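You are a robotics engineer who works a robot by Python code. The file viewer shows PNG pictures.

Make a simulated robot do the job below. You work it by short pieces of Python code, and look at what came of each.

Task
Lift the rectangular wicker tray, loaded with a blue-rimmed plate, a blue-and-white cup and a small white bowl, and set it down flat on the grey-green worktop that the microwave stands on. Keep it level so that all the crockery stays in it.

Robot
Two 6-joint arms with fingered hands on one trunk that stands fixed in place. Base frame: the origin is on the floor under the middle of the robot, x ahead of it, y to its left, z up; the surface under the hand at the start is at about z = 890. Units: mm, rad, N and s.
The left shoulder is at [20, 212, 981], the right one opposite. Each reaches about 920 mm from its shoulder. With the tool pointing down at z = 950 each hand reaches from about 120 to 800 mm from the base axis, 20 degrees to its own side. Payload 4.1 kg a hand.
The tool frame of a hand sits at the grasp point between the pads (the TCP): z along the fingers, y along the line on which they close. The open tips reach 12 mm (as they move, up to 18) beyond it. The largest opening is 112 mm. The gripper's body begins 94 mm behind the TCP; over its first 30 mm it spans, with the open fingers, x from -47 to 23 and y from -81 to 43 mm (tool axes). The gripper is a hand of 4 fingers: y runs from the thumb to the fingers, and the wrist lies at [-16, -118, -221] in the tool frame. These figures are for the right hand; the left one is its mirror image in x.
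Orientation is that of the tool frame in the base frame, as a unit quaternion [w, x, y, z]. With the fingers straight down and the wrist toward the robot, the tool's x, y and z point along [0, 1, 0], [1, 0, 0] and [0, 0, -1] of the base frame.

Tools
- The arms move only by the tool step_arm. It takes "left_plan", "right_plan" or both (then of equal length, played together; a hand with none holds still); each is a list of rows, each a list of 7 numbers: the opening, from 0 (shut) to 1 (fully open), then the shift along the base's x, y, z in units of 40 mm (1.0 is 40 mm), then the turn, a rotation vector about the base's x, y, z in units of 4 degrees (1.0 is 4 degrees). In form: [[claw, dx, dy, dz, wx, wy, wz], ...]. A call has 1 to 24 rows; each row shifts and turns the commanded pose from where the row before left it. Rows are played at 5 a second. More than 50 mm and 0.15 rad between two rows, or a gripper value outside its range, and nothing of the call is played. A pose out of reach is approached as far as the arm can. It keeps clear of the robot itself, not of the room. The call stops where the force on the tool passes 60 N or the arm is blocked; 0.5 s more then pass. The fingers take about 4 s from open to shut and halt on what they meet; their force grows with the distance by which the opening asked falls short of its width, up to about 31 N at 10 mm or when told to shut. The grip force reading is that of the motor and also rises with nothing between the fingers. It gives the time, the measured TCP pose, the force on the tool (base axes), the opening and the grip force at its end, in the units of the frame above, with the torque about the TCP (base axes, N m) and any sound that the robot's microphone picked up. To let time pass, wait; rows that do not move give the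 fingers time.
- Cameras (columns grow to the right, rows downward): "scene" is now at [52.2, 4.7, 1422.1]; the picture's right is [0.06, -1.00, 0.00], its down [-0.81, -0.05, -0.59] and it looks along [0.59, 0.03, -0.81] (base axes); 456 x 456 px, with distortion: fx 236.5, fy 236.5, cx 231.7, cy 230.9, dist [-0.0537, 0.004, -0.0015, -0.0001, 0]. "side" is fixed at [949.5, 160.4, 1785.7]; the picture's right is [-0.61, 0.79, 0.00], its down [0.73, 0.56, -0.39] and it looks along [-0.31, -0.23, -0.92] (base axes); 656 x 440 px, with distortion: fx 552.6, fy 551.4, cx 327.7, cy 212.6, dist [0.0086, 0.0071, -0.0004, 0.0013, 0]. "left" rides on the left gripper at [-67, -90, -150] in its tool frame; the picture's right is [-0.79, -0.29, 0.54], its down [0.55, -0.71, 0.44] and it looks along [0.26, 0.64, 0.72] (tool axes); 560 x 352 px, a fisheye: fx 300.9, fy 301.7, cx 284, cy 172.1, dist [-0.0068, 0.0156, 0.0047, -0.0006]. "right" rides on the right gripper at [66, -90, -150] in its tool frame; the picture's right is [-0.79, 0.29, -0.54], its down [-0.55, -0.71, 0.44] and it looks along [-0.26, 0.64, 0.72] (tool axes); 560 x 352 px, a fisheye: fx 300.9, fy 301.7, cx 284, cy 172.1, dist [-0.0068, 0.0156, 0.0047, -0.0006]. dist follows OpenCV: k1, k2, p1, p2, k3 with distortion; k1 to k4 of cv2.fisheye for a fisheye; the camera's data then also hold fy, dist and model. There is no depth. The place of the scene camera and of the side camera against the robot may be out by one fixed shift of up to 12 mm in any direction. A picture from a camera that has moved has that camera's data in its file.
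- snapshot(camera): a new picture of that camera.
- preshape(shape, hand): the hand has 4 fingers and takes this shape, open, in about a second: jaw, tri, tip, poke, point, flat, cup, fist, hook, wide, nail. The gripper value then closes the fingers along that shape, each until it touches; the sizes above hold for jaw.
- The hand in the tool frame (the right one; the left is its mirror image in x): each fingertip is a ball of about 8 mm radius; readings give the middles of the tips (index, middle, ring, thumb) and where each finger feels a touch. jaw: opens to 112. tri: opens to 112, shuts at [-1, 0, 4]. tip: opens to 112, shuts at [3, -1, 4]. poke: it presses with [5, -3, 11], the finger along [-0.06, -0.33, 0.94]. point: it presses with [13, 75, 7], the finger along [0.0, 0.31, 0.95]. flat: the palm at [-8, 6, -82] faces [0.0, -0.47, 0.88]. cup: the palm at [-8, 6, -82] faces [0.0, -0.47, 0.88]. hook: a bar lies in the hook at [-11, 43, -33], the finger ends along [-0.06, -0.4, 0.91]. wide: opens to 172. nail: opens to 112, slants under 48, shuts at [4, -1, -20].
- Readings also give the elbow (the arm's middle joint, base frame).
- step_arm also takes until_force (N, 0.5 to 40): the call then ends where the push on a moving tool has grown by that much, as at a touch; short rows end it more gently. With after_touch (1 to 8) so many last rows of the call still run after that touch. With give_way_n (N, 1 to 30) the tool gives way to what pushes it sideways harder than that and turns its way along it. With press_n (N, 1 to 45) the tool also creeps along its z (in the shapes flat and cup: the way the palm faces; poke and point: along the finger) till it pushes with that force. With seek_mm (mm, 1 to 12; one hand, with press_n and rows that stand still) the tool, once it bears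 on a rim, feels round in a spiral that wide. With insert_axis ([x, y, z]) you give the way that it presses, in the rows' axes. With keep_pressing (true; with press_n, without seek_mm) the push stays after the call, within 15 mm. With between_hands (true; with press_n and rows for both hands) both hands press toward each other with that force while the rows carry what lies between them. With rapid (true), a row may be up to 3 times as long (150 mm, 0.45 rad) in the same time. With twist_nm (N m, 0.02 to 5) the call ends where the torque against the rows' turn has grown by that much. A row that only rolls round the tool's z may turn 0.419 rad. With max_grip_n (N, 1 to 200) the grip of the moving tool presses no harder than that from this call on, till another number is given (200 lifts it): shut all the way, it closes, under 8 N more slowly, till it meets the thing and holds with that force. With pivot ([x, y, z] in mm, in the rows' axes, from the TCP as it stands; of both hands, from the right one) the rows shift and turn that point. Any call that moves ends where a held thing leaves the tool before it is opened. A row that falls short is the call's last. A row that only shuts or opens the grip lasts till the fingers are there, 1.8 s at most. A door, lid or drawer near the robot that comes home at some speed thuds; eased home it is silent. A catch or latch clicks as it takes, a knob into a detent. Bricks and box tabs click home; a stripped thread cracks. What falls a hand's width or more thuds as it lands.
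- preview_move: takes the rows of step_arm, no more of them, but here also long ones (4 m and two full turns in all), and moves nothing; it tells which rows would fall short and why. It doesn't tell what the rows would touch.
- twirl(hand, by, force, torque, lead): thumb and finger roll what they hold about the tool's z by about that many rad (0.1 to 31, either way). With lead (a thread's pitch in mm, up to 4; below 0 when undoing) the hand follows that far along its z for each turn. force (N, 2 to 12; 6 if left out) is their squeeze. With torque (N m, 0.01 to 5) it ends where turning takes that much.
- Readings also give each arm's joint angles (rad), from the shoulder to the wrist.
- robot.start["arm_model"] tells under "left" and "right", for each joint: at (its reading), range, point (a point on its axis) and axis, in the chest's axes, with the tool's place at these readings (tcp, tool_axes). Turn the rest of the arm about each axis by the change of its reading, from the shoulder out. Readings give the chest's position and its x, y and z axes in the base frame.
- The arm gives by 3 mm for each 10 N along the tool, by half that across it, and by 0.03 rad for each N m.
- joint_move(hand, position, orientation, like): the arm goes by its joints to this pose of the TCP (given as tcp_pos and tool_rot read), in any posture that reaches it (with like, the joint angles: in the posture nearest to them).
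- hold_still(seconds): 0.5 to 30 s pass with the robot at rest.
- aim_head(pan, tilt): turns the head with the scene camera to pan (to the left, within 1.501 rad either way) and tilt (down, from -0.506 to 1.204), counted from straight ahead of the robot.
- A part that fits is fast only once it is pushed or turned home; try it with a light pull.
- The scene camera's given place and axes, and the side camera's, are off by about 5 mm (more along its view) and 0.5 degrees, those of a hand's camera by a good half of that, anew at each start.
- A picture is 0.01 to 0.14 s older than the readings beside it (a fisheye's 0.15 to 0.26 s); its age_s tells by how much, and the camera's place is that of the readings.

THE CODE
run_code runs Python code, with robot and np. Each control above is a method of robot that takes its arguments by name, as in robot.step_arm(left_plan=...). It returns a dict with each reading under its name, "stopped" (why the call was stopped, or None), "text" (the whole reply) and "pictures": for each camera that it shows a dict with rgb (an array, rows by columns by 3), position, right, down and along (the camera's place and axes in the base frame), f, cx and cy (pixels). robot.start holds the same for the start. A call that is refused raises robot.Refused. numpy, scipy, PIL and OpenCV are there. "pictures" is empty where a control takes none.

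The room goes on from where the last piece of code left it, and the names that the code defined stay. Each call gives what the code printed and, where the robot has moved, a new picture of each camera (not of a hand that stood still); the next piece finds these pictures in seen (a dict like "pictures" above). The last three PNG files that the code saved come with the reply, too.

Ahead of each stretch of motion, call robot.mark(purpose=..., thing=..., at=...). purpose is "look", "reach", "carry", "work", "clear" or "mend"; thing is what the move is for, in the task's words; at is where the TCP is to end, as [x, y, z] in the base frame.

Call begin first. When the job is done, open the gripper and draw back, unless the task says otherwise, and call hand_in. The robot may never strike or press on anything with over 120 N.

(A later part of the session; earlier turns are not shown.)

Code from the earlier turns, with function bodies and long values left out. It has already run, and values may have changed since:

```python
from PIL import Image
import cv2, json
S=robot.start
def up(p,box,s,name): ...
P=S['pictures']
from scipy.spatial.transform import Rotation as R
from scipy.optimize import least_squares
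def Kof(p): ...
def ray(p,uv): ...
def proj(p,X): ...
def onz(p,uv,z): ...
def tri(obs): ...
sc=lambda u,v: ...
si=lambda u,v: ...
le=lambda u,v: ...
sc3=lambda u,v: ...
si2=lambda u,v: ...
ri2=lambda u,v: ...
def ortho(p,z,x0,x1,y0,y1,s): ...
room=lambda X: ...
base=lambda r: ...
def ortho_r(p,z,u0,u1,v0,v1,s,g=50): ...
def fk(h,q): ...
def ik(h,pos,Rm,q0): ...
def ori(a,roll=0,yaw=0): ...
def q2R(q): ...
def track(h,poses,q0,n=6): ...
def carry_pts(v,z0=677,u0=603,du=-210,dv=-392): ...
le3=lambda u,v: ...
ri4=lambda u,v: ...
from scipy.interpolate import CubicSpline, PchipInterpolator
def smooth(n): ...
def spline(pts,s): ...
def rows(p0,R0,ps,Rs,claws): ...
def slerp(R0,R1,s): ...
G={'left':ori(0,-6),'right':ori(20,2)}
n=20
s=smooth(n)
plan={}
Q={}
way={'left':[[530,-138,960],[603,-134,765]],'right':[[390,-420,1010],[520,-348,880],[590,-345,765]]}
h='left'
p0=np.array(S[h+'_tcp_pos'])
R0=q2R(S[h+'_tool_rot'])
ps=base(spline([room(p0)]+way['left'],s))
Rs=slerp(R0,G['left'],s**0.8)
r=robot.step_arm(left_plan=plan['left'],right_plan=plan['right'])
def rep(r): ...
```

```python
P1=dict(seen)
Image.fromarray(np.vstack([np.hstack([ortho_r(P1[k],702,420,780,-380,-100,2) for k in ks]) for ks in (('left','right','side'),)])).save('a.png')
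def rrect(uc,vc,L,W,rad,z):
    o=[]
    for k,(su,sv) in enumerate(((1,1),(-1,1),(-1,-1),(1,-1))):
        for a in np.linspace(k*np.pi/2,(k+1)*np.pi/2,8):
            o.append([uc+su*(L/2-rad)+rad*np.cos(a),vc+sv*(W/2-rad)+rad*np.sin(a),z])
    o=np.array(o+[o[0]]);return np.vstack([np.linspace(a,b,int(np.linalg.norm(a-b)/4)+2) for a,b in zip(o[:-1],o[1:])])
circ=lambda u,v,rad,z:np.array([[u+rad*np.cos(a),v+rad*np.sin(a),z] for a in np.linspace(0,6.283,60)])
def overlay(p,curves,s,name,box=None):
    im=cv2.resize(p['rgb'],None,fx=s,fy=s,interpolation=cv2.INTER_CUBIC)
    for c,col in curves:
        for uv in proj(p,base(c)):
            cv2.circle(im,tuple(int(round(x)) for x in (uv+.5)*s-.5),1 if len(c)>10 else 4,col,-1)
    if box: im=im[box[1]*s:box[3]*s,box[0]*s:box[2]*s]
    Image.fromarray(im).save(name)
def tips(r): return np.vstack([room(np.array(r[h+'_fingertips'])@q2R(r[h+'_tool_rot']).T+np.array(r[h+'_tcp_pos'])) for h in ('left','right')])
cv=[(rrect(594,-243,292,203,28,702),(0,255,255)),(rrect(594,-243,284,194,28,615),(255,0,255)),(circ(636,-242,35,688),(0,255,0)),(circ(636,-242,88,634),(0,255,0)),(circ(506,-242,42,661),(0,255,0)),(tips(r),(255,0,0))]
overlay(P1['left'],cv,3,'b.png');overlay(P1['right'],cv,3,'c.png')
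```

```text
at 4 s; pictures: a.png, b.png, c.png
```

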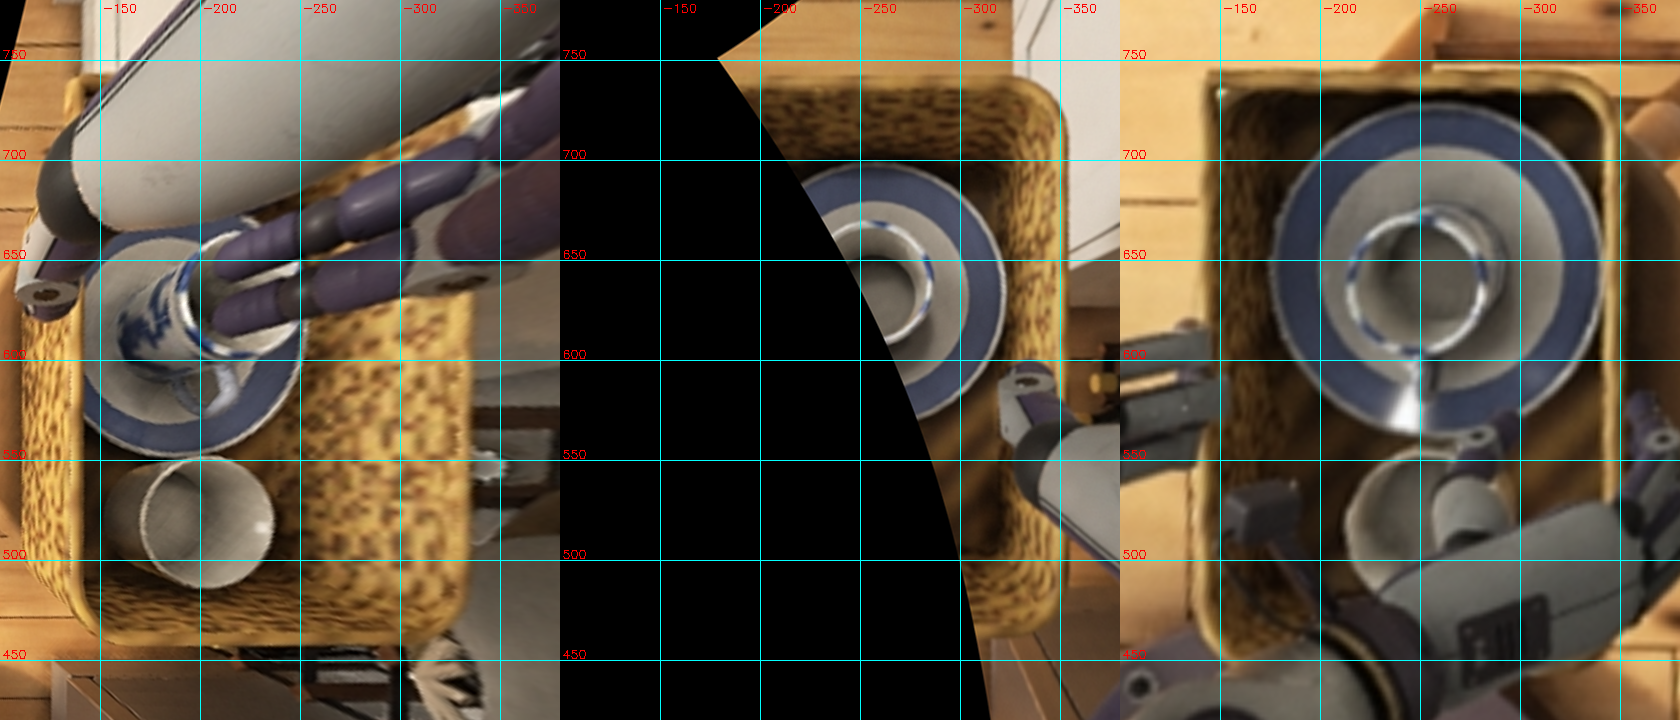

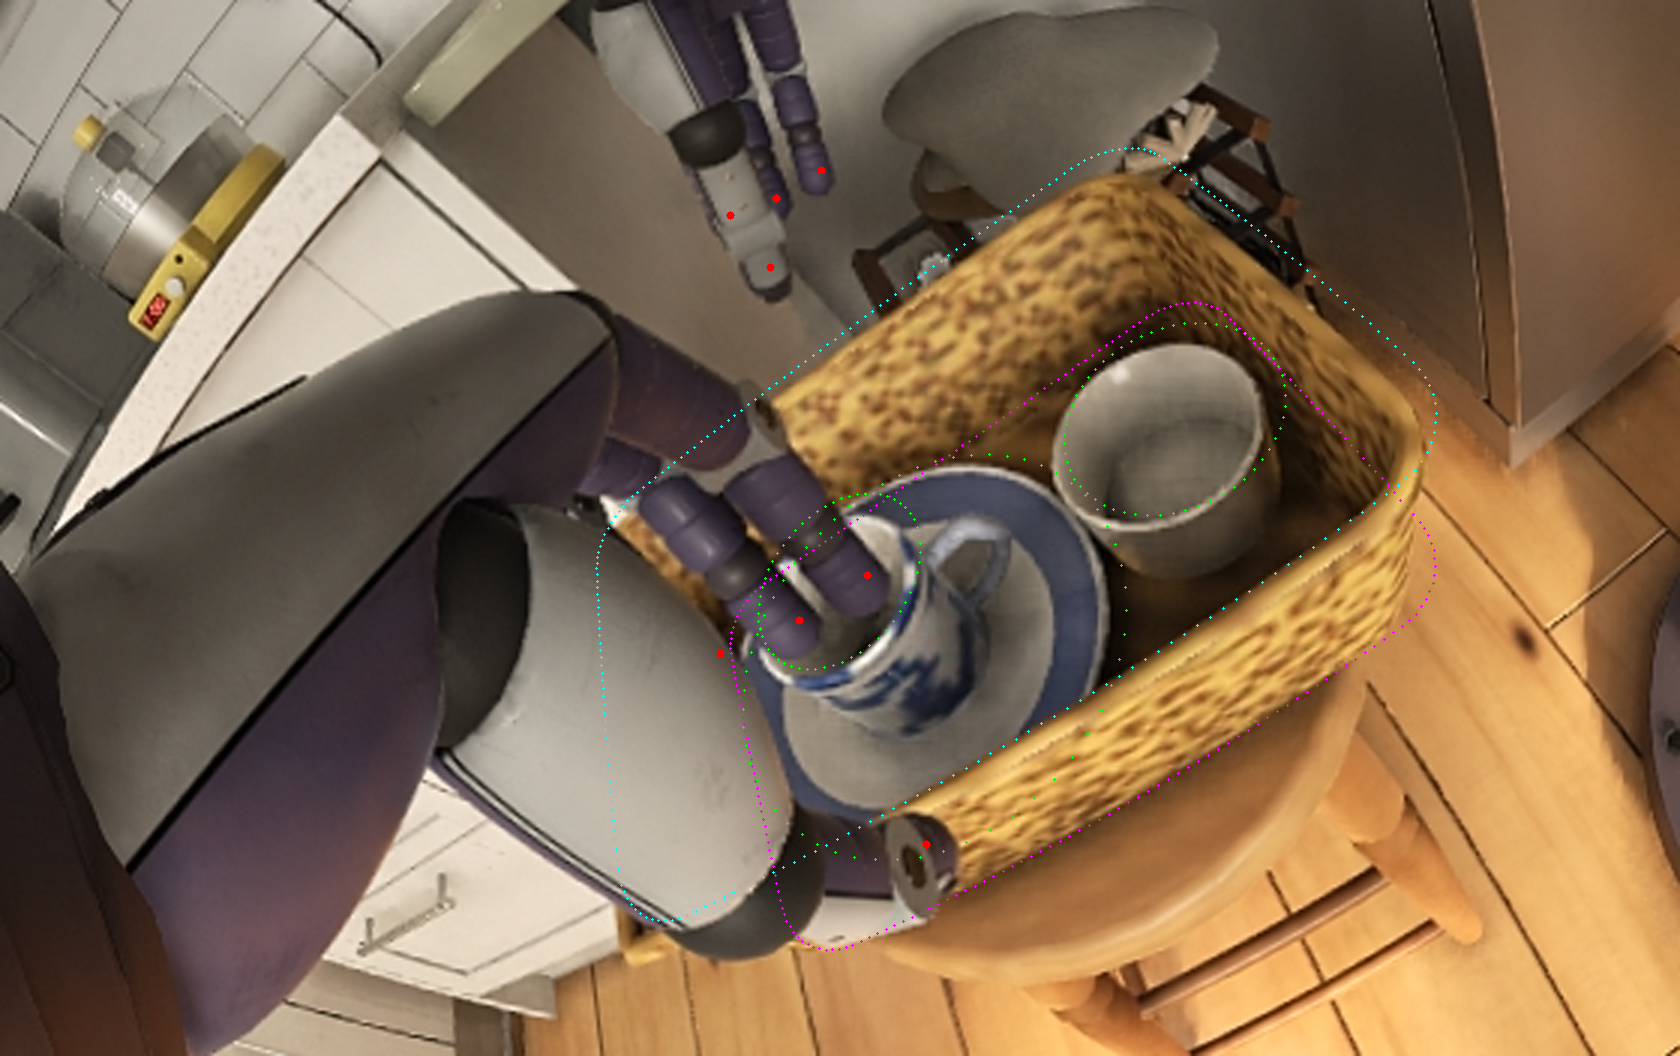

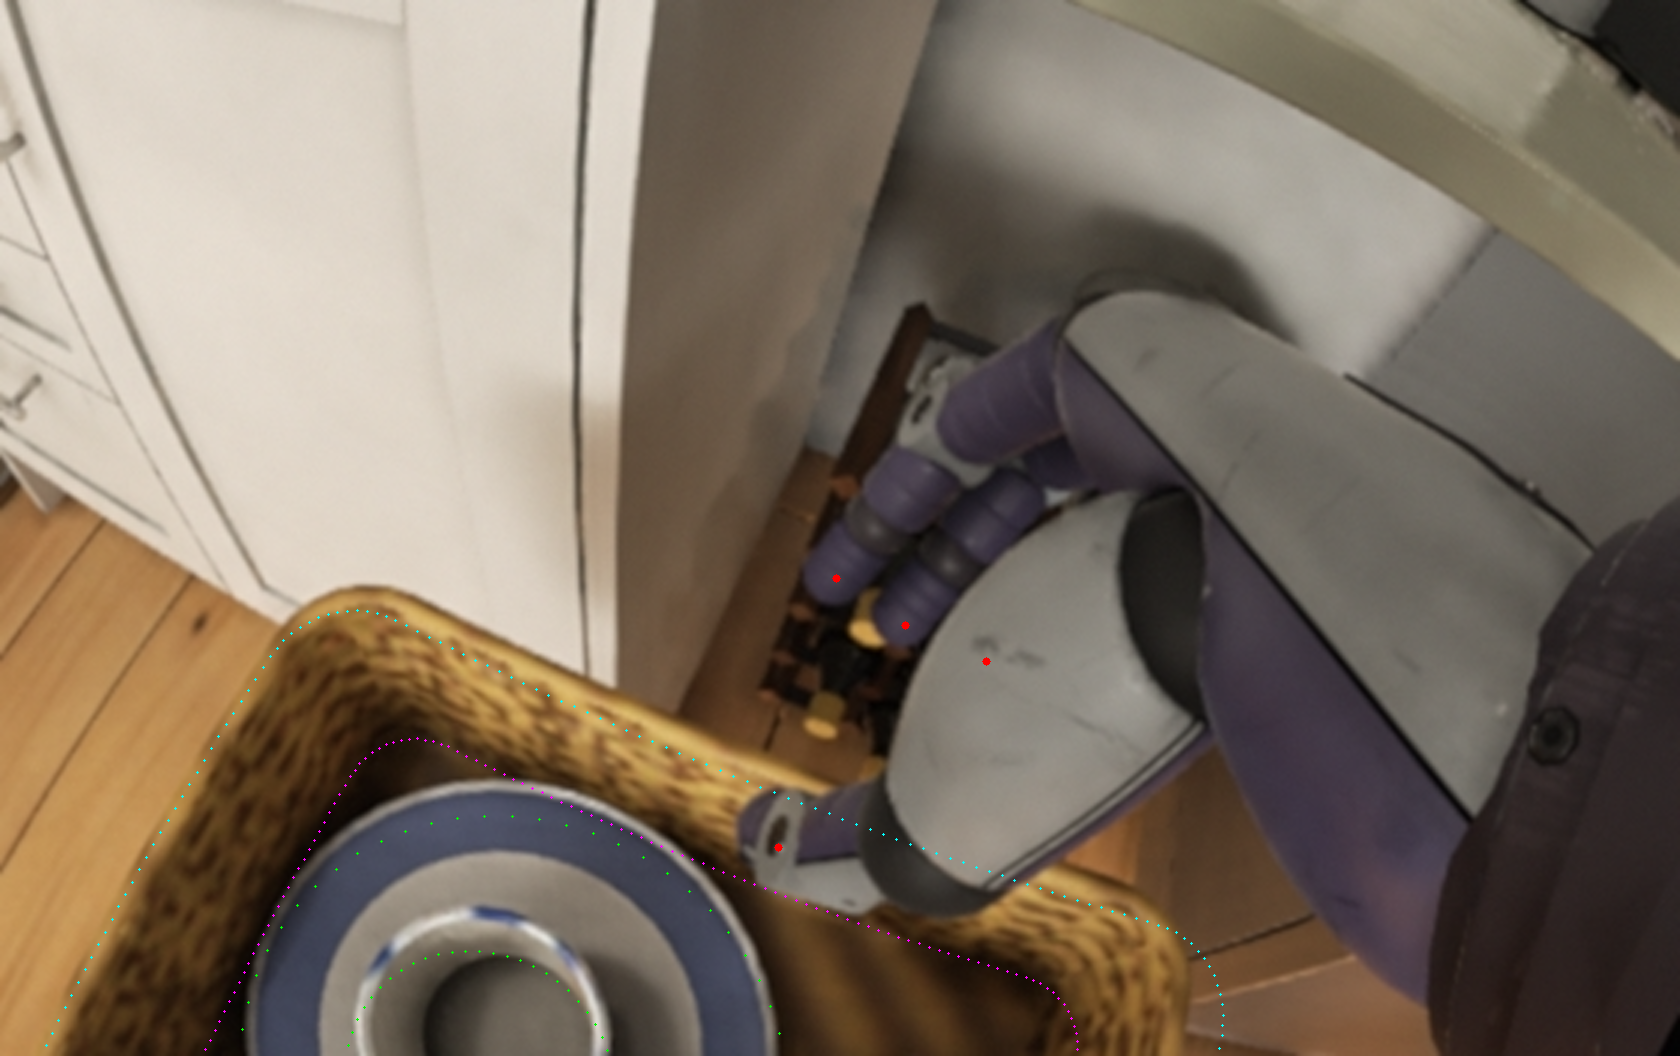

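```python
views={'sc':(P['scene'],0),'si':(P['side'],1),'l0':(P['left'],2),'r0':(P['right'],3),'l1':(P1['left'],2),'r1':(P1['right'],3)}
def corr(p,c):
    M=np.stack([p['right'],p['down'],p['along']],1);M2=M@R.from_rotvec(np.radians(c[3:])).as_matrix()
    q=dict(p);q.update(position=p['position']+M@c[:3],right=M2[:,0],down=M2[:,1],along=M2[:,2]);return q
px=lambda k,u,v:proj(views[k][0],base([u,v,702]))[0]
pt_obs={'cup':{'sc':(630,-234),'si':(638,-248),'l0':(630,-238),'l1':(634,-221),'r1':(637,-255)},
'plate':{'sc':(591,-223),'si':(645.5,-258),'l0':(605,-232),'l1':(612,-192),'r1':(632,-258)},
'bowl':{'sc':(483,-228),'si':(514.5,-253),'l0':(497,-237),'l1':(519,-203)}}
pt_obs={n_:{k:px(k,*x) for k,x in o.items()} for n_,o in pt_obs.items()}
pt_obs['white']={'sc':sc3(630,427)[1],'si':si2(736,703)[1],'l0':(872/3-.5,205/3-.5),'l1':(339/3-.5,114/3-.5)}
pt_obs['green']={'sc':sc3(671,427)[1],'l0':(929/3-.5,162/3-.5),'l1':(405/3-.5,100/3-.5)}
pt_obs['k1']={'sc':sc3(743,829)[1],'l0':le3(1353,640)[1],'r0':ri4(419,933)[1]}
pt_obs['k2']={'sc':sc3(810,875)[1],'l0':le3(1471,638)[1],'r0':ri4(490,1090)[1]}
pt_obs['k3']={'sc':sc3(743,990)[1],'l1':(1524/3-.5,640/3-.5)}
ed={'sc':(-137,-345,447,741),'si':(-142.5,-344,446,740.5),'l0':(-141,-343,451,740),'r0':(None,-359,446,725),'l1':(-137,-333,460,739),'r1':(None,-350,464,738)}
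T=tips(r)
known=[('l1',T[0],(858,587)),('l1',T[1],(788,630)),('l1',T[6],(818,180)),('l1',T[7],(768,281)),('r1',T[4],(835,573)),('r1',T[5],(905,617))]
names=list(pt_obs)
def res(x):
    C=x[:24].reshape(4,6);e=x[24:29];X=x[29:].reshape(-1,3)
    vs={k:corr(p,C[i]) for k,(p,i) in views.items()};o=[]
    o+=list((C/np.array([[8,8,10,.5,.5,.5]]*2+[[3,3,4,.5,.5,.5]]*2)).ravel())
    for n_,Xi in zip(names,X):
        for k,uv in pt_obs[n_].items(): o+=list((proj(vs[k],base(Xi))[0]-uv)/1.0)
        if n_[0]=='k': o.append(Xi[2]/2)
    for k,es in ed.items():
        for j,val in enumerate(es):
            if val is None: continue
            uv=px(k,600,val) if j<2 else px(k,val,-300)
            o.append((room(onz(vs[k],uv,e[4]))[1 if j<2 else 0]-e[j])/2)
    for k,Xi,uv in known: o+=list((proj(vs[k],base(Xi))[0]-(np.array(uv)/3-.5))/1.5)
    return np.array(o)
x0=np.r_[np.zeros(24),-141,-344,448,741,698,np.array([room(tri([(views[k][0],uv) for k,uv in pt_obs[n_].items()])[0]) for n_ in names]).ravel()]
sol=least_squares(res,x0,diff_step=None,loss='soft_l1')
CC=sol.x[:24].reshape(4,6);print(CC);print('edges',sol.x[24:29]);print(dict(zip(names,sol.x[29:].reshape(-1,3).round(1).tolist())));print(np.sqrt(np.mean(sol.fun**2)),np.abs(sol.fun).max())
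cam=lambda pics,k:corr(pics[k],CC[['scene','side','left','right'].index(k)])
e=sol.x[24:29];X=sol.x[29:].reshape(-1,3)
cv=[(rrect((e[2]+e[3])/2,(e[0]+e[1])/2,e[3]-e[2],e[0]-e[1],28,e[4]),(0,255,255)),(rrect((e[2]+e[3])/2,(e[0]+e[1])/2,e[3]-e[2]-14,e[0]-e[1]-14,28,610),(255,0,255)),(circ(*X[0,:2],34,X[0,2]),(0,255,0)),(circ(*X[1,:2],88,X[1,2]),(0,255,0)),(circ(*X[2,:2],42,X[2,2]),(0,255,0)),(T,(255,0,0))]
overlay(cam(P1,'left'),cv,3,'b.png');overlay(cam(P1,'right'),cv,3,'c.png')
```

```text
[[  2.23   0.9   11.43   0.07   0.09   0.02]
 [ -8.33   3.18  -3.46  -0.26   0.07   0.08]
 [  1.93  -2.56  -2.33   0.02   0.03  -0.18]
 [  0.04   0.67 -10.07  -0.03   0.15   0.25]]
edges [-144.6  -351.48  451.78  747.56  690.68]
{'cup': [642.8, -247.5, 675.9], 'plate': [642.0, -250.2, 628.9], 'bowl': [510.3, -248.9, 651.8], 'white': [703.5, -437.7, 910.6], 'green': [699.5, -498.1, 889.3], 'k1': [513.3, -524.5, 0.1], 'k2': [349.8, -567.7, -0.0], 'k3': [255.4, -309.3, -0.0]}
0.7480918929223479 4.390895874039131
at 4 s; pictures: b.png, c.png
```

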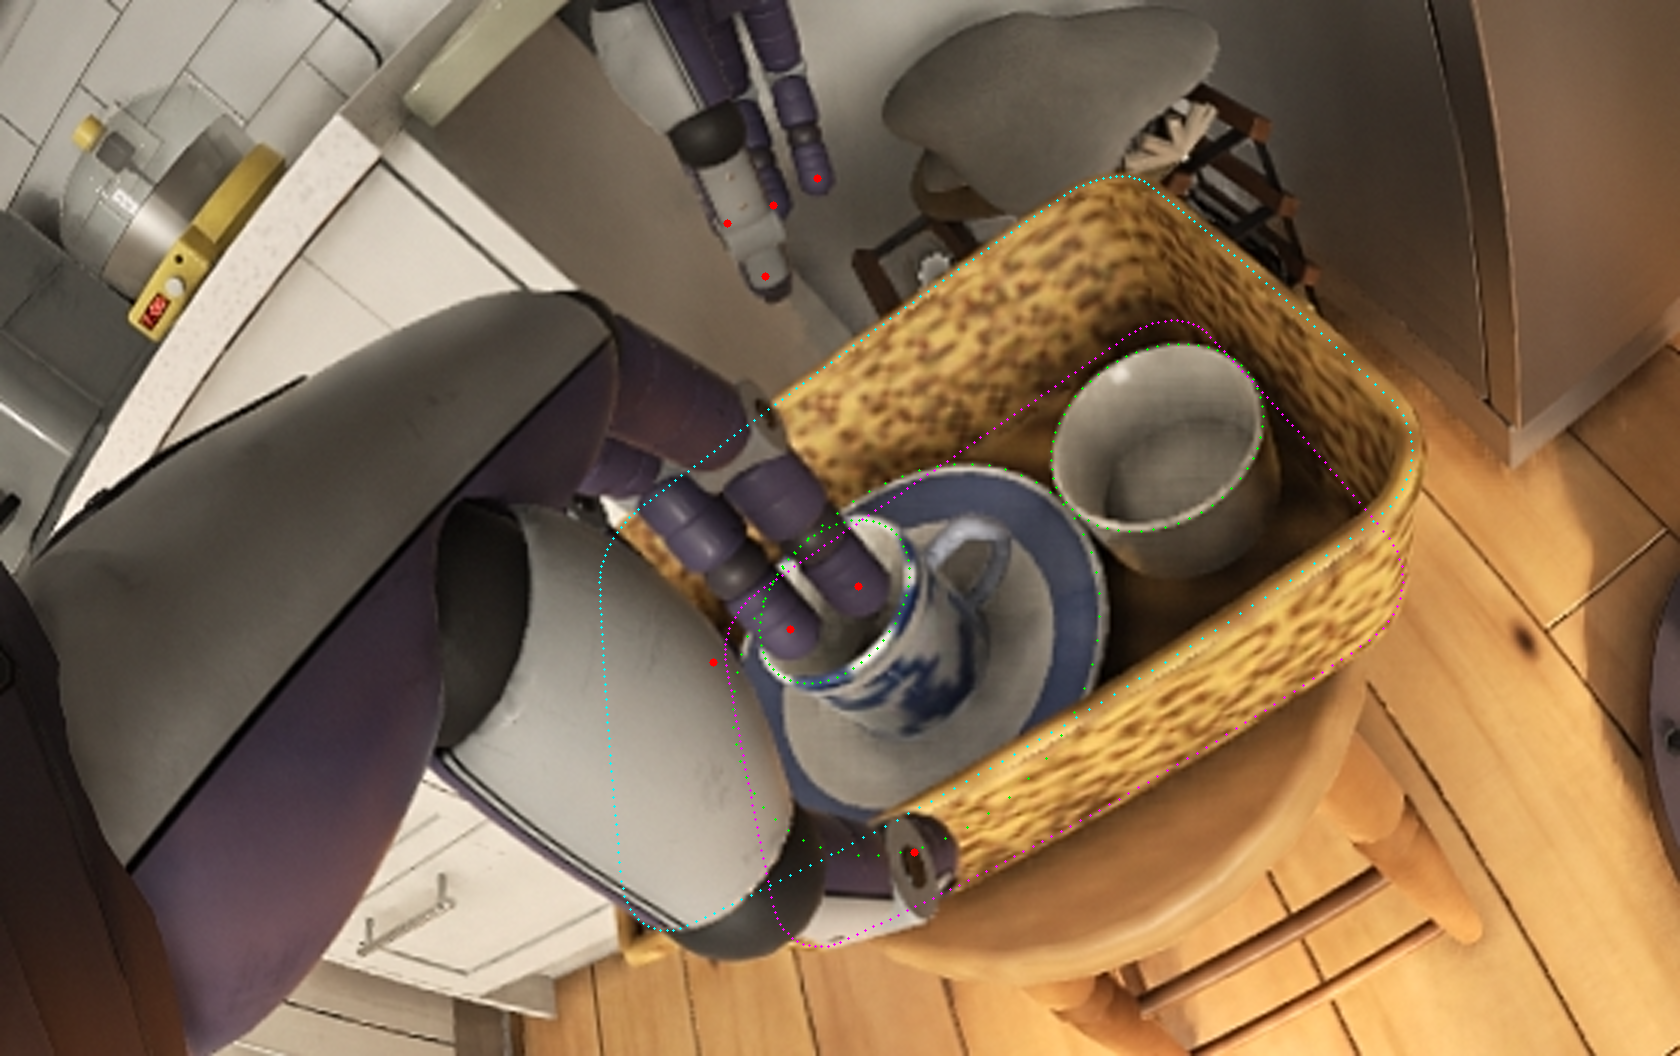

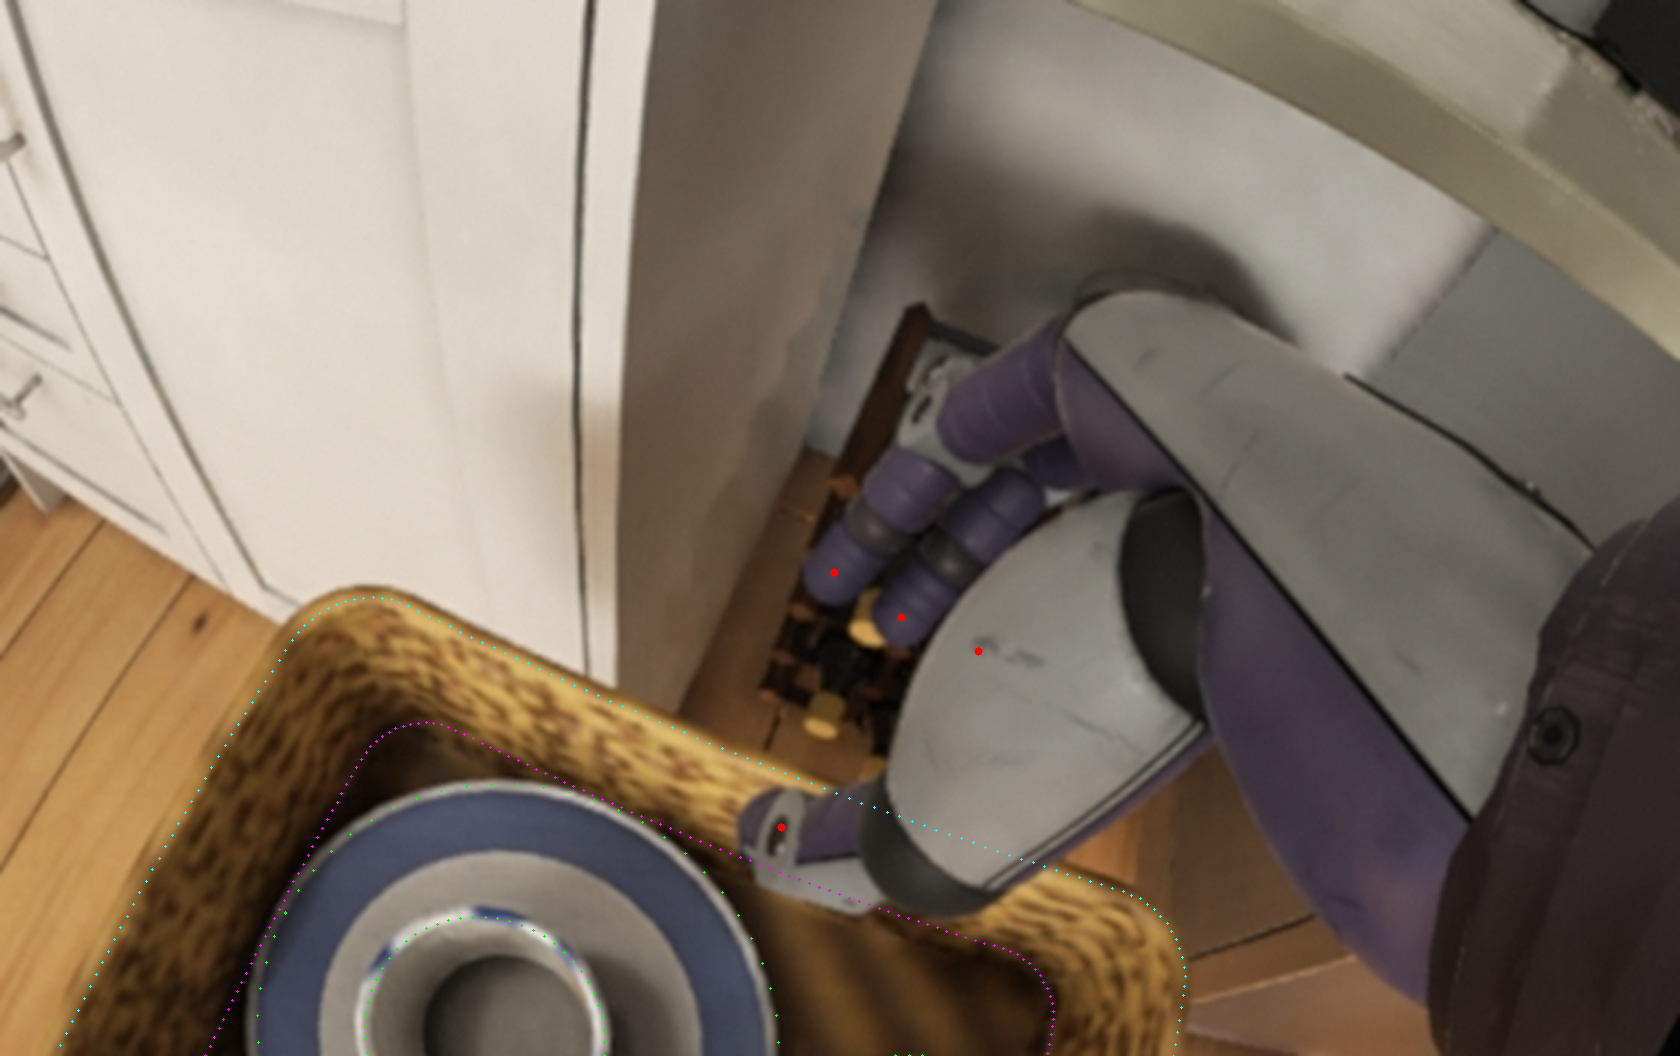

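```python
cmd={h:base(way[h][-1]) for h in way}
def go(tg,n,claw,prof=None,dry=False,**kw):
    pl={};s=smooth(n) if prof is None else prof
    for h,pts in tg.items():
        ps=base(spline([room(cmd[h])]+list(pts),s))
        pl[h+'_plan']=rows(cmd[h],G[h],ps,[G[h]]*len(s),np.broadcast_to(claw,len(s)))
    if dry: return robot.preview_move(**pl)
    r=robot.step_arm(**pl,**kw)
    for h,pts in tg.items(): cmd[h]=base(pts[-1]) if not r['stopped'] else np.array(r[h+'_tcp_pos'])
    return r
gl=[606,-147,667];gr=[612,-349,669]
robot.mark(purpose='reach',thing='rectangular wicker tray',at=base(gl).tolist())
r=go({'left':[[605,-143,715],gl],'right':[[604,-348.5,715],gr]},9,np.linspace(.42,.30,9))
print(r['stopped']);rep(r);print(tips(r))
```

```text
None
left pos [ 605.2 -144.5  665.1] rot err [ 0.05  0.13 -0.02] F [-0.2  0.5 -0.1] T [-0.01  0.01 -0.01] w 32.8 0.1
right pos [ 612.7 -349.6  669. ] rot err [0.24 0.24 0.21] F [-0.4 -0.6  0.4] T [ 0.03  0.02 -0.01] w 30.6 0.0
[[ 596.52 -169.15  662.35]
 [ 617.12 -169.26  664.23]
 [ 636.43 -169.17  668.  ]
 [ 605.13 -121.91  659.33]
 [ 622.26 -371.99  666.32]
 [ 603.52 -373.13  660.49]
 [ 582.77 -373.69  657.58]
 [ 613.14 -327.52  667.28]]
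at 7 s; pictures: scene, right, left, side
```

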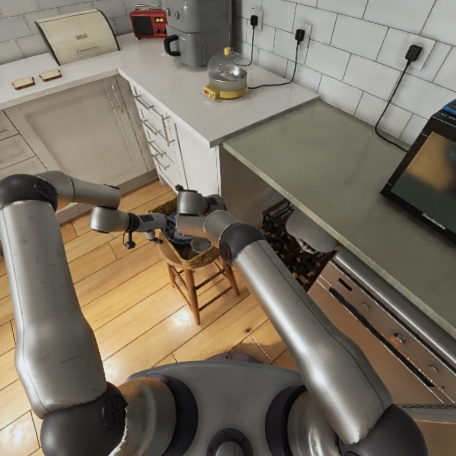

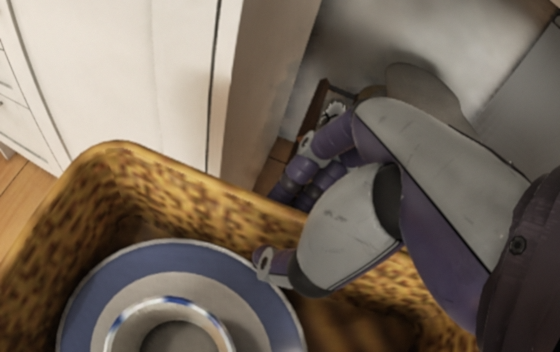

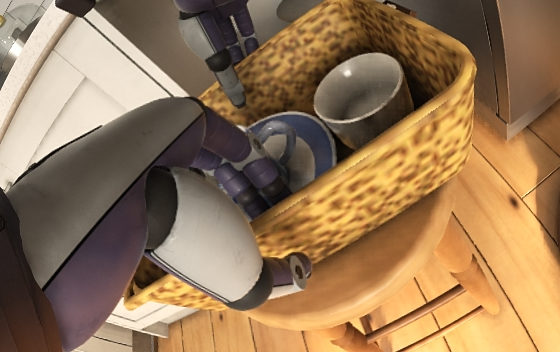

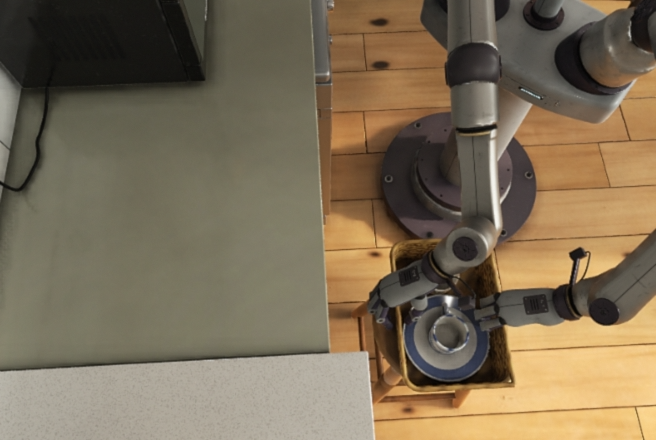

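```python
P2=dict(seen)
robot.mark(purpose='reach',thing='rectangular wicker tray',at=base(gl).tolist())
z0=[0,0,0,0,0,0,0]
r=robot.step_arm(left_plan=[z0]*3,right_plan=[z0]*3)
print(r['text']);rep(r);print(tips(r))
rg=r
```

```text
t: 9.2
left_tcp_pos: [553.9, 284.3, 664.9]
left_tool_rot: [0.051, 0.937, 0.346, 0.017]
left_contact_force: [-1.5, 1.4, -0.3]
left_mean force: [0.0, 0.1, 0.18]
left_torque: [0.0, -0.02, -0.1]
left_width: 5.9
left_finger_force: 30.5
left_shape: jaw
left_fingertips: [[-6.6, 12.3, 4.4], [10.4, 13.3, 4.5], [30.1, 12.7, -0.2], [0.0, -5.9, 1.8]]
left_touch: [[-7.6, 7.7, 3.7], [11.3, 6.5, 3.9], [30.2, 6.9, 0.4], [0.1, 0.5, 2.5]]
left_joint angles: [0.363, 0.963, 0.0, 1.459, 0.864, 0.522, -2.033]
left_elbow: [327.3, 385.8, 1113.0]
right_tcp_pos: [692.9, 134.2, 669.1]
right_tool_rot: [-0.078, 0.923, 0.342, 0.156]
right_contact_force: [1.3, -2.7, 0.6]
right_mean force: [0.88, -1.41, 0.12]
right_torque: [0.0, -0.05, 0.06]
right_width: 0.1
right_finger_force: 30.9
right_shape: jaw
right_fingertips: [[7.2, 7.6, 5.3], [-11.0, 6.6, 4.3], [-28.9, 7.0, 0.4], [-0.4, -11.3, 3.0]]
right_touch: [[6.5, 2.6, 5.3], [-10.4, 2.1, 3.8], [-28.6, 2.3, 0.3], [-0.7, -6.1, 2.4]]
right_joint angles: [-0.56, 1.635, 0.0, 0.857, -1.299, 0.869, 2.431]
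right_elbow: [333.3, -8.2, 990.6]
left joints allow a turn about the tool's z of: [2.094, -0.349]
right joints allow a turn about the tool's z of: [0.0, -1.047]
chest position: [-0.5, -0.4, 980.7]
chest axes: [[1.0, 0.0, 0.0], [0.0, 1.0, 0.0], [0.0, 0.0, 1.0]]
head pan, tilt: [0.058, 0.942]
left pos [ 605.3 -145.7  664.9] rot err [-0.16  0.2  -0.18] F [-0.2  2.  -0.3] T [-0.01 -0.02 -0.1 ] w 5.9 30.5
right pos [ 612.8 -350.1  669.1] rot err [0.14 0.01 0.34] F [-0.8 -2.9  0.6] T [-0.03 -0.04  0.06] w 0.1 30.9
[[ 598.67 -158.34  661.87]
 [ 615.67 -159.4   661.82]
 [ 635.39 -158.36  666.36]
 [ 605.33 -139.99  662.48]
 [ 621.45 -357.55  666.3 ]
 [ 603.99 -356.45  661.06]
 [ 585.84 -356.87  658.59]
 [ 613.4  -338.69  666.57]]
at 9 s; pictures: scene, right, left, side
```

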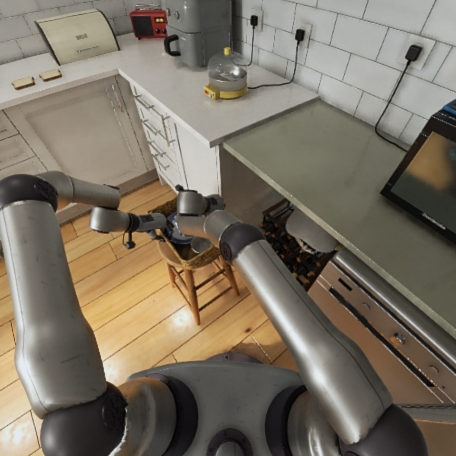

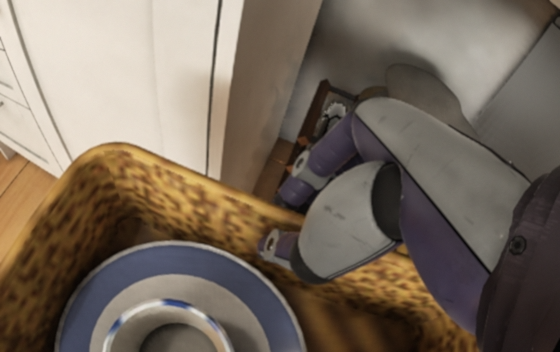

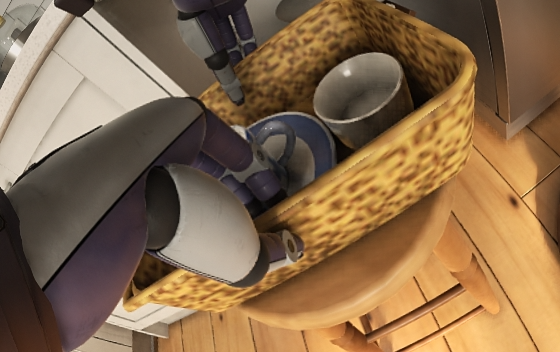

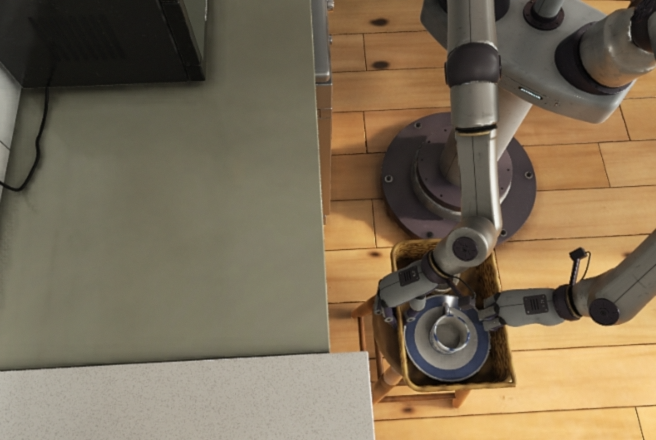

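```python
P3=dict(seen)
D=np.array([[-12,-2,115],[-45,-15,225],[-95,-65,322],[-165,-235,332],[-212,-392,312]],float)
g0={'left':np.array(gl,float),'right':np.array(gr,float)}
print(go({h:g0[h]+D for h in g0},24,0,dry=True)['text'])
for h in g0:
    q=np.array(r[h+'_joint angles'])
    for d in D:
        q,e_=ik(h,base(g0[h]+d),G[h],q);print(h,q,round(e_,1))
robot.mark(purpose='carry',thing='rectangular wicker tray',at=base(g0['left']+[-212,-392,285]).tolist())
r=go({h:[g0[h]+[0,0,25]] for h in g0},6,0)
print(r['text']);rep(r)
```

```text
every row is in reach
left fingertips at the last pose, as now bent (base frame): [[652.0, -165.0, 975.0], [666.0, -154.0, 975.0], [681.0, -141.0, 979.0], [646.0, -146.0, 975.0]]
right fingertips at the last pose, as now bent (base frame): [[797.0, -300.0, 978.0], [784.0, -311.0, 973.0], [771.0, -323.0, 970.0], [780.0, -291.0, 979.0]]
left [ 0.25  0.71  0.    1.59  0.7   0.55 -1.76] 0.0
left [ 0.1   0.48  0.    1.68  0.52  0.6  -1.43] 0.0
left [-0.14  0.35  0.    1.67  0.29  0.63 -1.  ] 0.0
left [-0.46  0.62  0.    1.45  0.03  0.55 -0.51] 0.0
left [-0.6   1.07  0.    0.78 -0.08  0.77 -0.3 ] 0.0
right [-0.62  1.37  0.    1.08 -1.23  0.92  2.39] 0.0
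right [-0.65  1.12  0.    1.23 -1.15  0.98  2.29] 0.0
right [-0.62  0.89  0.    1.31 -1.07  1.02  2.12] 0.0
right [-0.33  0.79  0.    1.28 -1.06  0.87  1.83] 0.0
right [-0.09  1.03  0.    0.63 -0.76  0.94  1.24] 0.0
t: 10.8
left_tcp_pos: [554.9, 285.3, 689.8]
left_tool_rot: [0.05, 0.937, 0.346, 0.017]
left_contact_force: [-1.8, 1.9, -3.8]
left_torque: [-0.02, 0.05, -0.11]
left_width: 5.5
left_finger_force: 31.0
left_shape: jaw
left_fingertips: [[-6.6, 12.3, 4.4], [10.4, 13.3, 4.5], [30.1, 12.7, -0.2], [0.0, -5.9, 1.8]]
left_touch: [[-6.4, 7.9, 4.4], [11.9, 6.8, 3.5], [30.1, 6.6, 0.0], [0.1, -0.6, 3.7]]
left_joint angles: [0.342, 0.908, 0.0, 1.485, 0.824, 0.531, -1.969]
left_elbow: [318.5, 381.7, 1132.2]
right_tcp_pos: [692.4, 135.1, 692.3]
right_tool_rot: [-0.078, 0.923, 0.342, 0.156]
right_contact_force: [1.7, -1.6, -5.1]
right_torque: [-0.01, -0.05, 0.1]
right_width: 0.1
right_finger_force: 30.7
right_shape: jaw
right_fingertips: [[7.2, 7.6, 5.3], [-11.5, 6.9, 4.8], [-28.9, 7.0, 0.4], [-0.4, -11.3, 3.0]]
right_touch: [[6.4, 1.9, 5.5], [-11.1, 2.2, 4.1], [-29.6, 0.4, 0.0], [0.2, -6.3, 3.3]]
right_joint angles: [-0.571, 1.583, 0.0, 0.902, -1.285, 0.878, 2.423]
right_elbow: [333.0, -10.6, 1008.1]
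left joints allow a turn about the tool's z of: [2.094, -0.349]
right joints allow a turn about the tool's z of: [0.0, -1.047]
chest position: [-0.4, -0.3, 980.7]
chest axes: [[1.0, 0.0, -0.0001], [0.0, 1.0, -0.0001], [0.0001, 0.0001, 1.0]]
head pan, tilt: [0.058, 0.942]
left pos [ 606.7 -145.6  689.8] rot err [-0.05  0.16 -0.17] F [-0.1  2.6 -3.8] T [ 0.02  0.05 -0.11] w 5.5 31.0
right pos [ 613.  -349.1  692.3] rot err [0.14 0.01 0.34] F [ 0.2 -2.3 -5.1] T [-0.04 -0.03  0.1 ] w 0.1 30.7
at 11 s; pictures: scene, right, left, side
```

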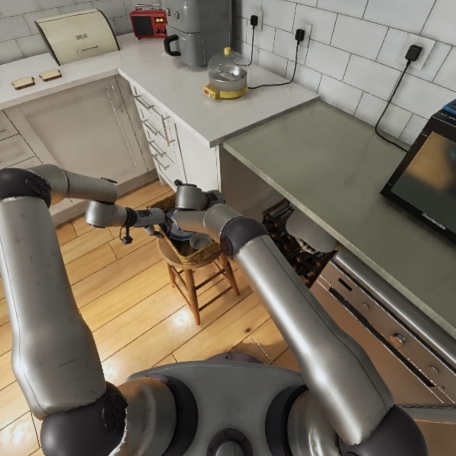

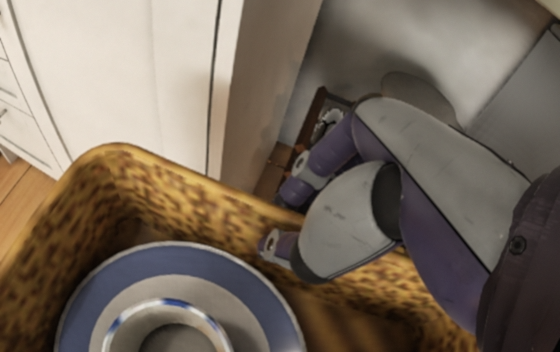

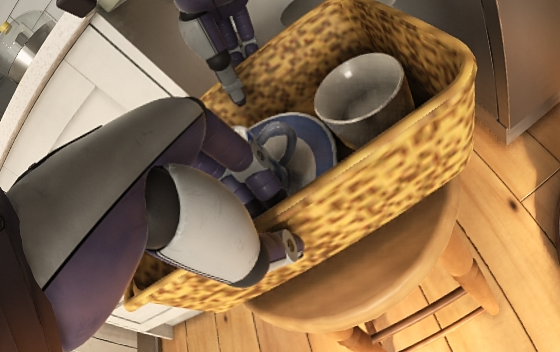

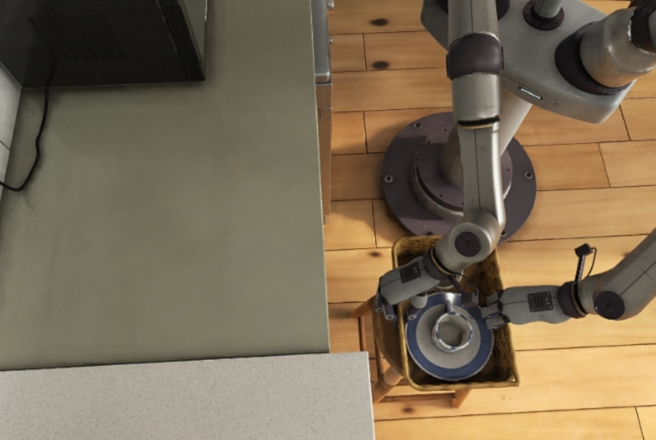

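```python
cs,ci=cam(P,'scene'),cam(P,'side')
print('mw',room(tri([(cs,sc3(1142,579)[1]),(ci,si2(410,160)[1])])[0]))
print('edge',[room(onz(ci,si2(*q)[1],889)).round() for q in [(660,700),(640,330),(622,10)]],[room(onz(cs,sc3(*q)[1],889)).round() for q in [(671,427),(1000,686)]])
cv=[(rrect(600-212,-248-392,304,214,30,889),(0,255,255)),(rrect(600-212,-248-392,304,214,30,977),(255,0,255))]
overlay(cam(seen,'side'),cv,2,'a.png');overlay(cam(seen,'scene'),cv,2,'b.png')
```

```text
mw [ 176.51 -705.55  910.1 ]
edge [array([ 695., -495.,  889.]), array([ 362., -494.,  889.]), array([ -12., -494.,  889.])] [array([ 702., -498.,  889.]), array([ 185., -498.,  889.])]
at 11 s; pictures: a.png, b.png
```

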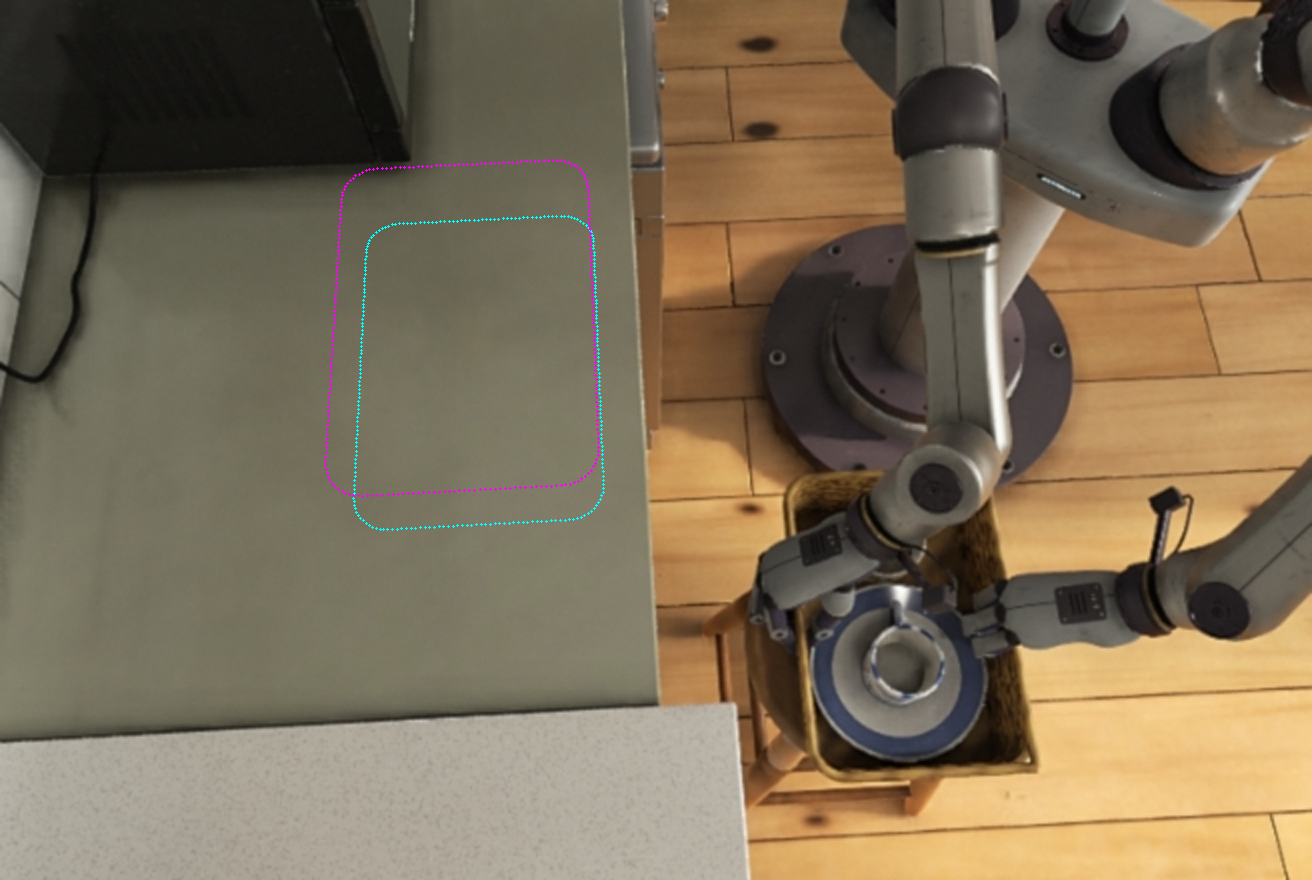

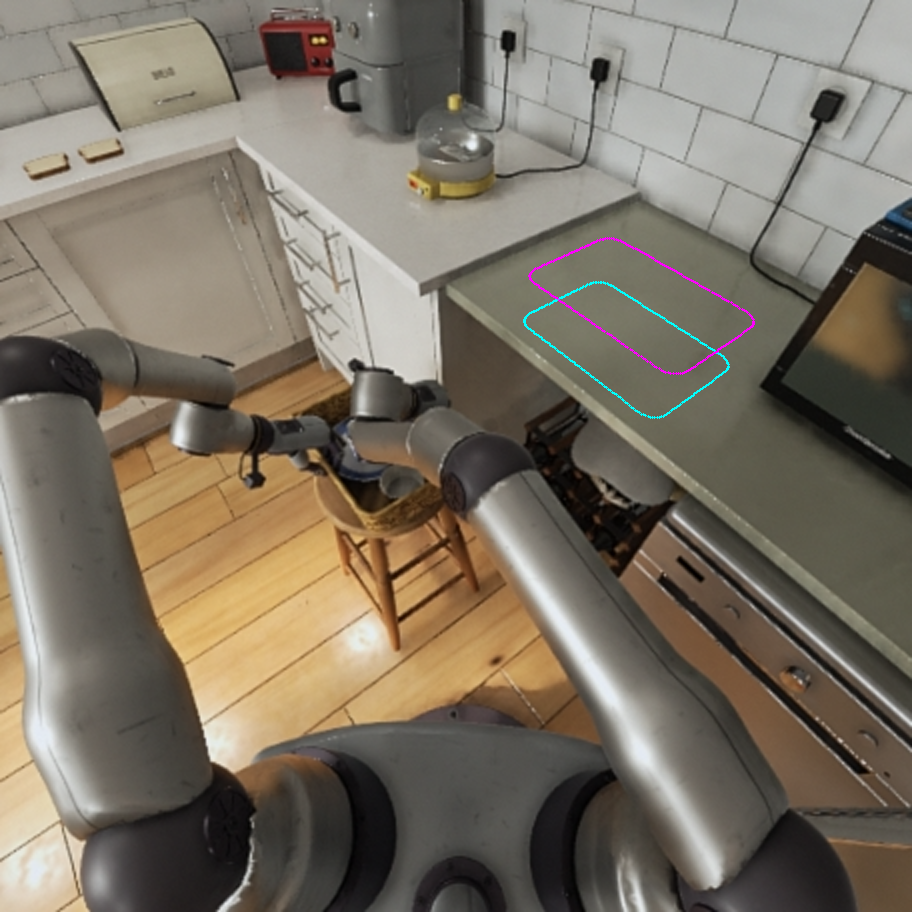

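```python
D=np.array([[-12,-2,120],[-42,-14,230],[-95,-70,322],[-168,-235,334],[-214,-394,316]],float)
w=np.ones(24);ramp=np.sin(np.linspace(0,np.pi/2,6)[1:-1])**1.5;w[:4]=ramp;w[-4:]=ramp[::-1]
prof=np.cumsum(w)/w.sum()
tg={h:g0[h]+D for h in g0}
pv=go(tg,24,0,prof=prof,dry=True)['text'];print(pv)
assert pv.startswith('every row')
robot.mark(purpose='carry',thing='rectangular wicker tray',at=base(g0['left']+[-214,-394,286]).tolist())
r=go(tg,24,0,prof=prof)
print(r['text']);rep(r)
```

```text
every row is in reach
left fingertips at the last pose, as now bent (base frame): [[652.0, -168.0, 979.0], [666.0, -157.0, 979.0], [680.0, -144.0, 983.0], [645.0, -149.0, 979.0]]
right fingertips at the last pose, as now bent (base frame): [[797.0, -303.0, 982.0], [784.0, -314.0, 976.0], [770.0, -325.0, 974.0], [780.0, -294.0, 982.0]]
t: 16.0
left_tcp_pos: [648.8, -154.2, 981.6]
left_tool_rot: [0.048, 0.938, 0.344, 0.019]
left_contact_force: [-1.0, 1.4, -4.3]
left_torque: [0.01, 0.07, -0.17]
left_width: 5.8
left_finger_force: 31.2
left_shape: jaw
left_fingertips: [[-6.6, 12.3, 4.4], [10.9, 12.2, 4.5], [28.7, 11.0, 0.4], [-0.4, -6.4, 3.8]]
left_touch: [[-7.0, 7.0, 3.0], [10.3, 7.6, 3.7], [29.1, 6.9, 0.6], [-0.2, -1.7, 3.3]]
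left_joint angles: [-0.606, 1.075, 0.0, 0.763, -0.08, 0.785, -0.305]
left_elbow: [300.7, 77.0, 1181.9]
right_tcp_pos: [785.6, -303.9, 985.0]
right_tool_rot: [-0.077, 0.923, 0.342, 0.158]
right_contact_force: [1.7, -2.2, -4.1]
right_torque: [0.0, -0.07, 0.12]
right_width: 0.1
right_finger_force: 31.3
right_shape: jaw
right_fingertips: [[7.2, 7.6, 5.3], [-11.5, 6.9, 4.8], [-28.9, 7.0, 0.2], [-0.4, -11.3, 3.0]]
right_touch: [[7.3, 1.8, 4.8], [-10.1, 1.7, 3.8], [-29.0, 2.4, -0.1], [0.6, -6.2, 3.5]]
right_joint angles: [-0.087, 1.028, 0.0, 0.606, -0.745, 0.955, 1.218]
right_elbow: [356.2, -238.3, 1139.6]
left joints allow a turn about the tool's z of: [0.175, -0.524]
right joints allow a turn about the tool's z of: [0.0, -1.047]
chest position: [-0.3, -0.5, 980.7]
chest axes: [[1.0, 0.0, -0.0002], [0.0, 1.0, 0.0001], [0.0002, -0.0001, 1.0]]
head pan, tilt: [0.058, 0.942]
left pos [ 391.3 -540.   981.6] rot err [ 0.09 -0.15 -0.41] F [ 0.2  1.7 -4.3] T [ 0.05  0.05 -0.17] w 5.8 31.2
right pos [ 397.4 -742.7  985. ] rot err [-0.05 -0.16  0.3 ] F [-0.1 -2.8 -4.1] T [-0.05 -0.05  0.12] w 0.1 31.3
at 16 s; pictures: scene, right, left, side
```

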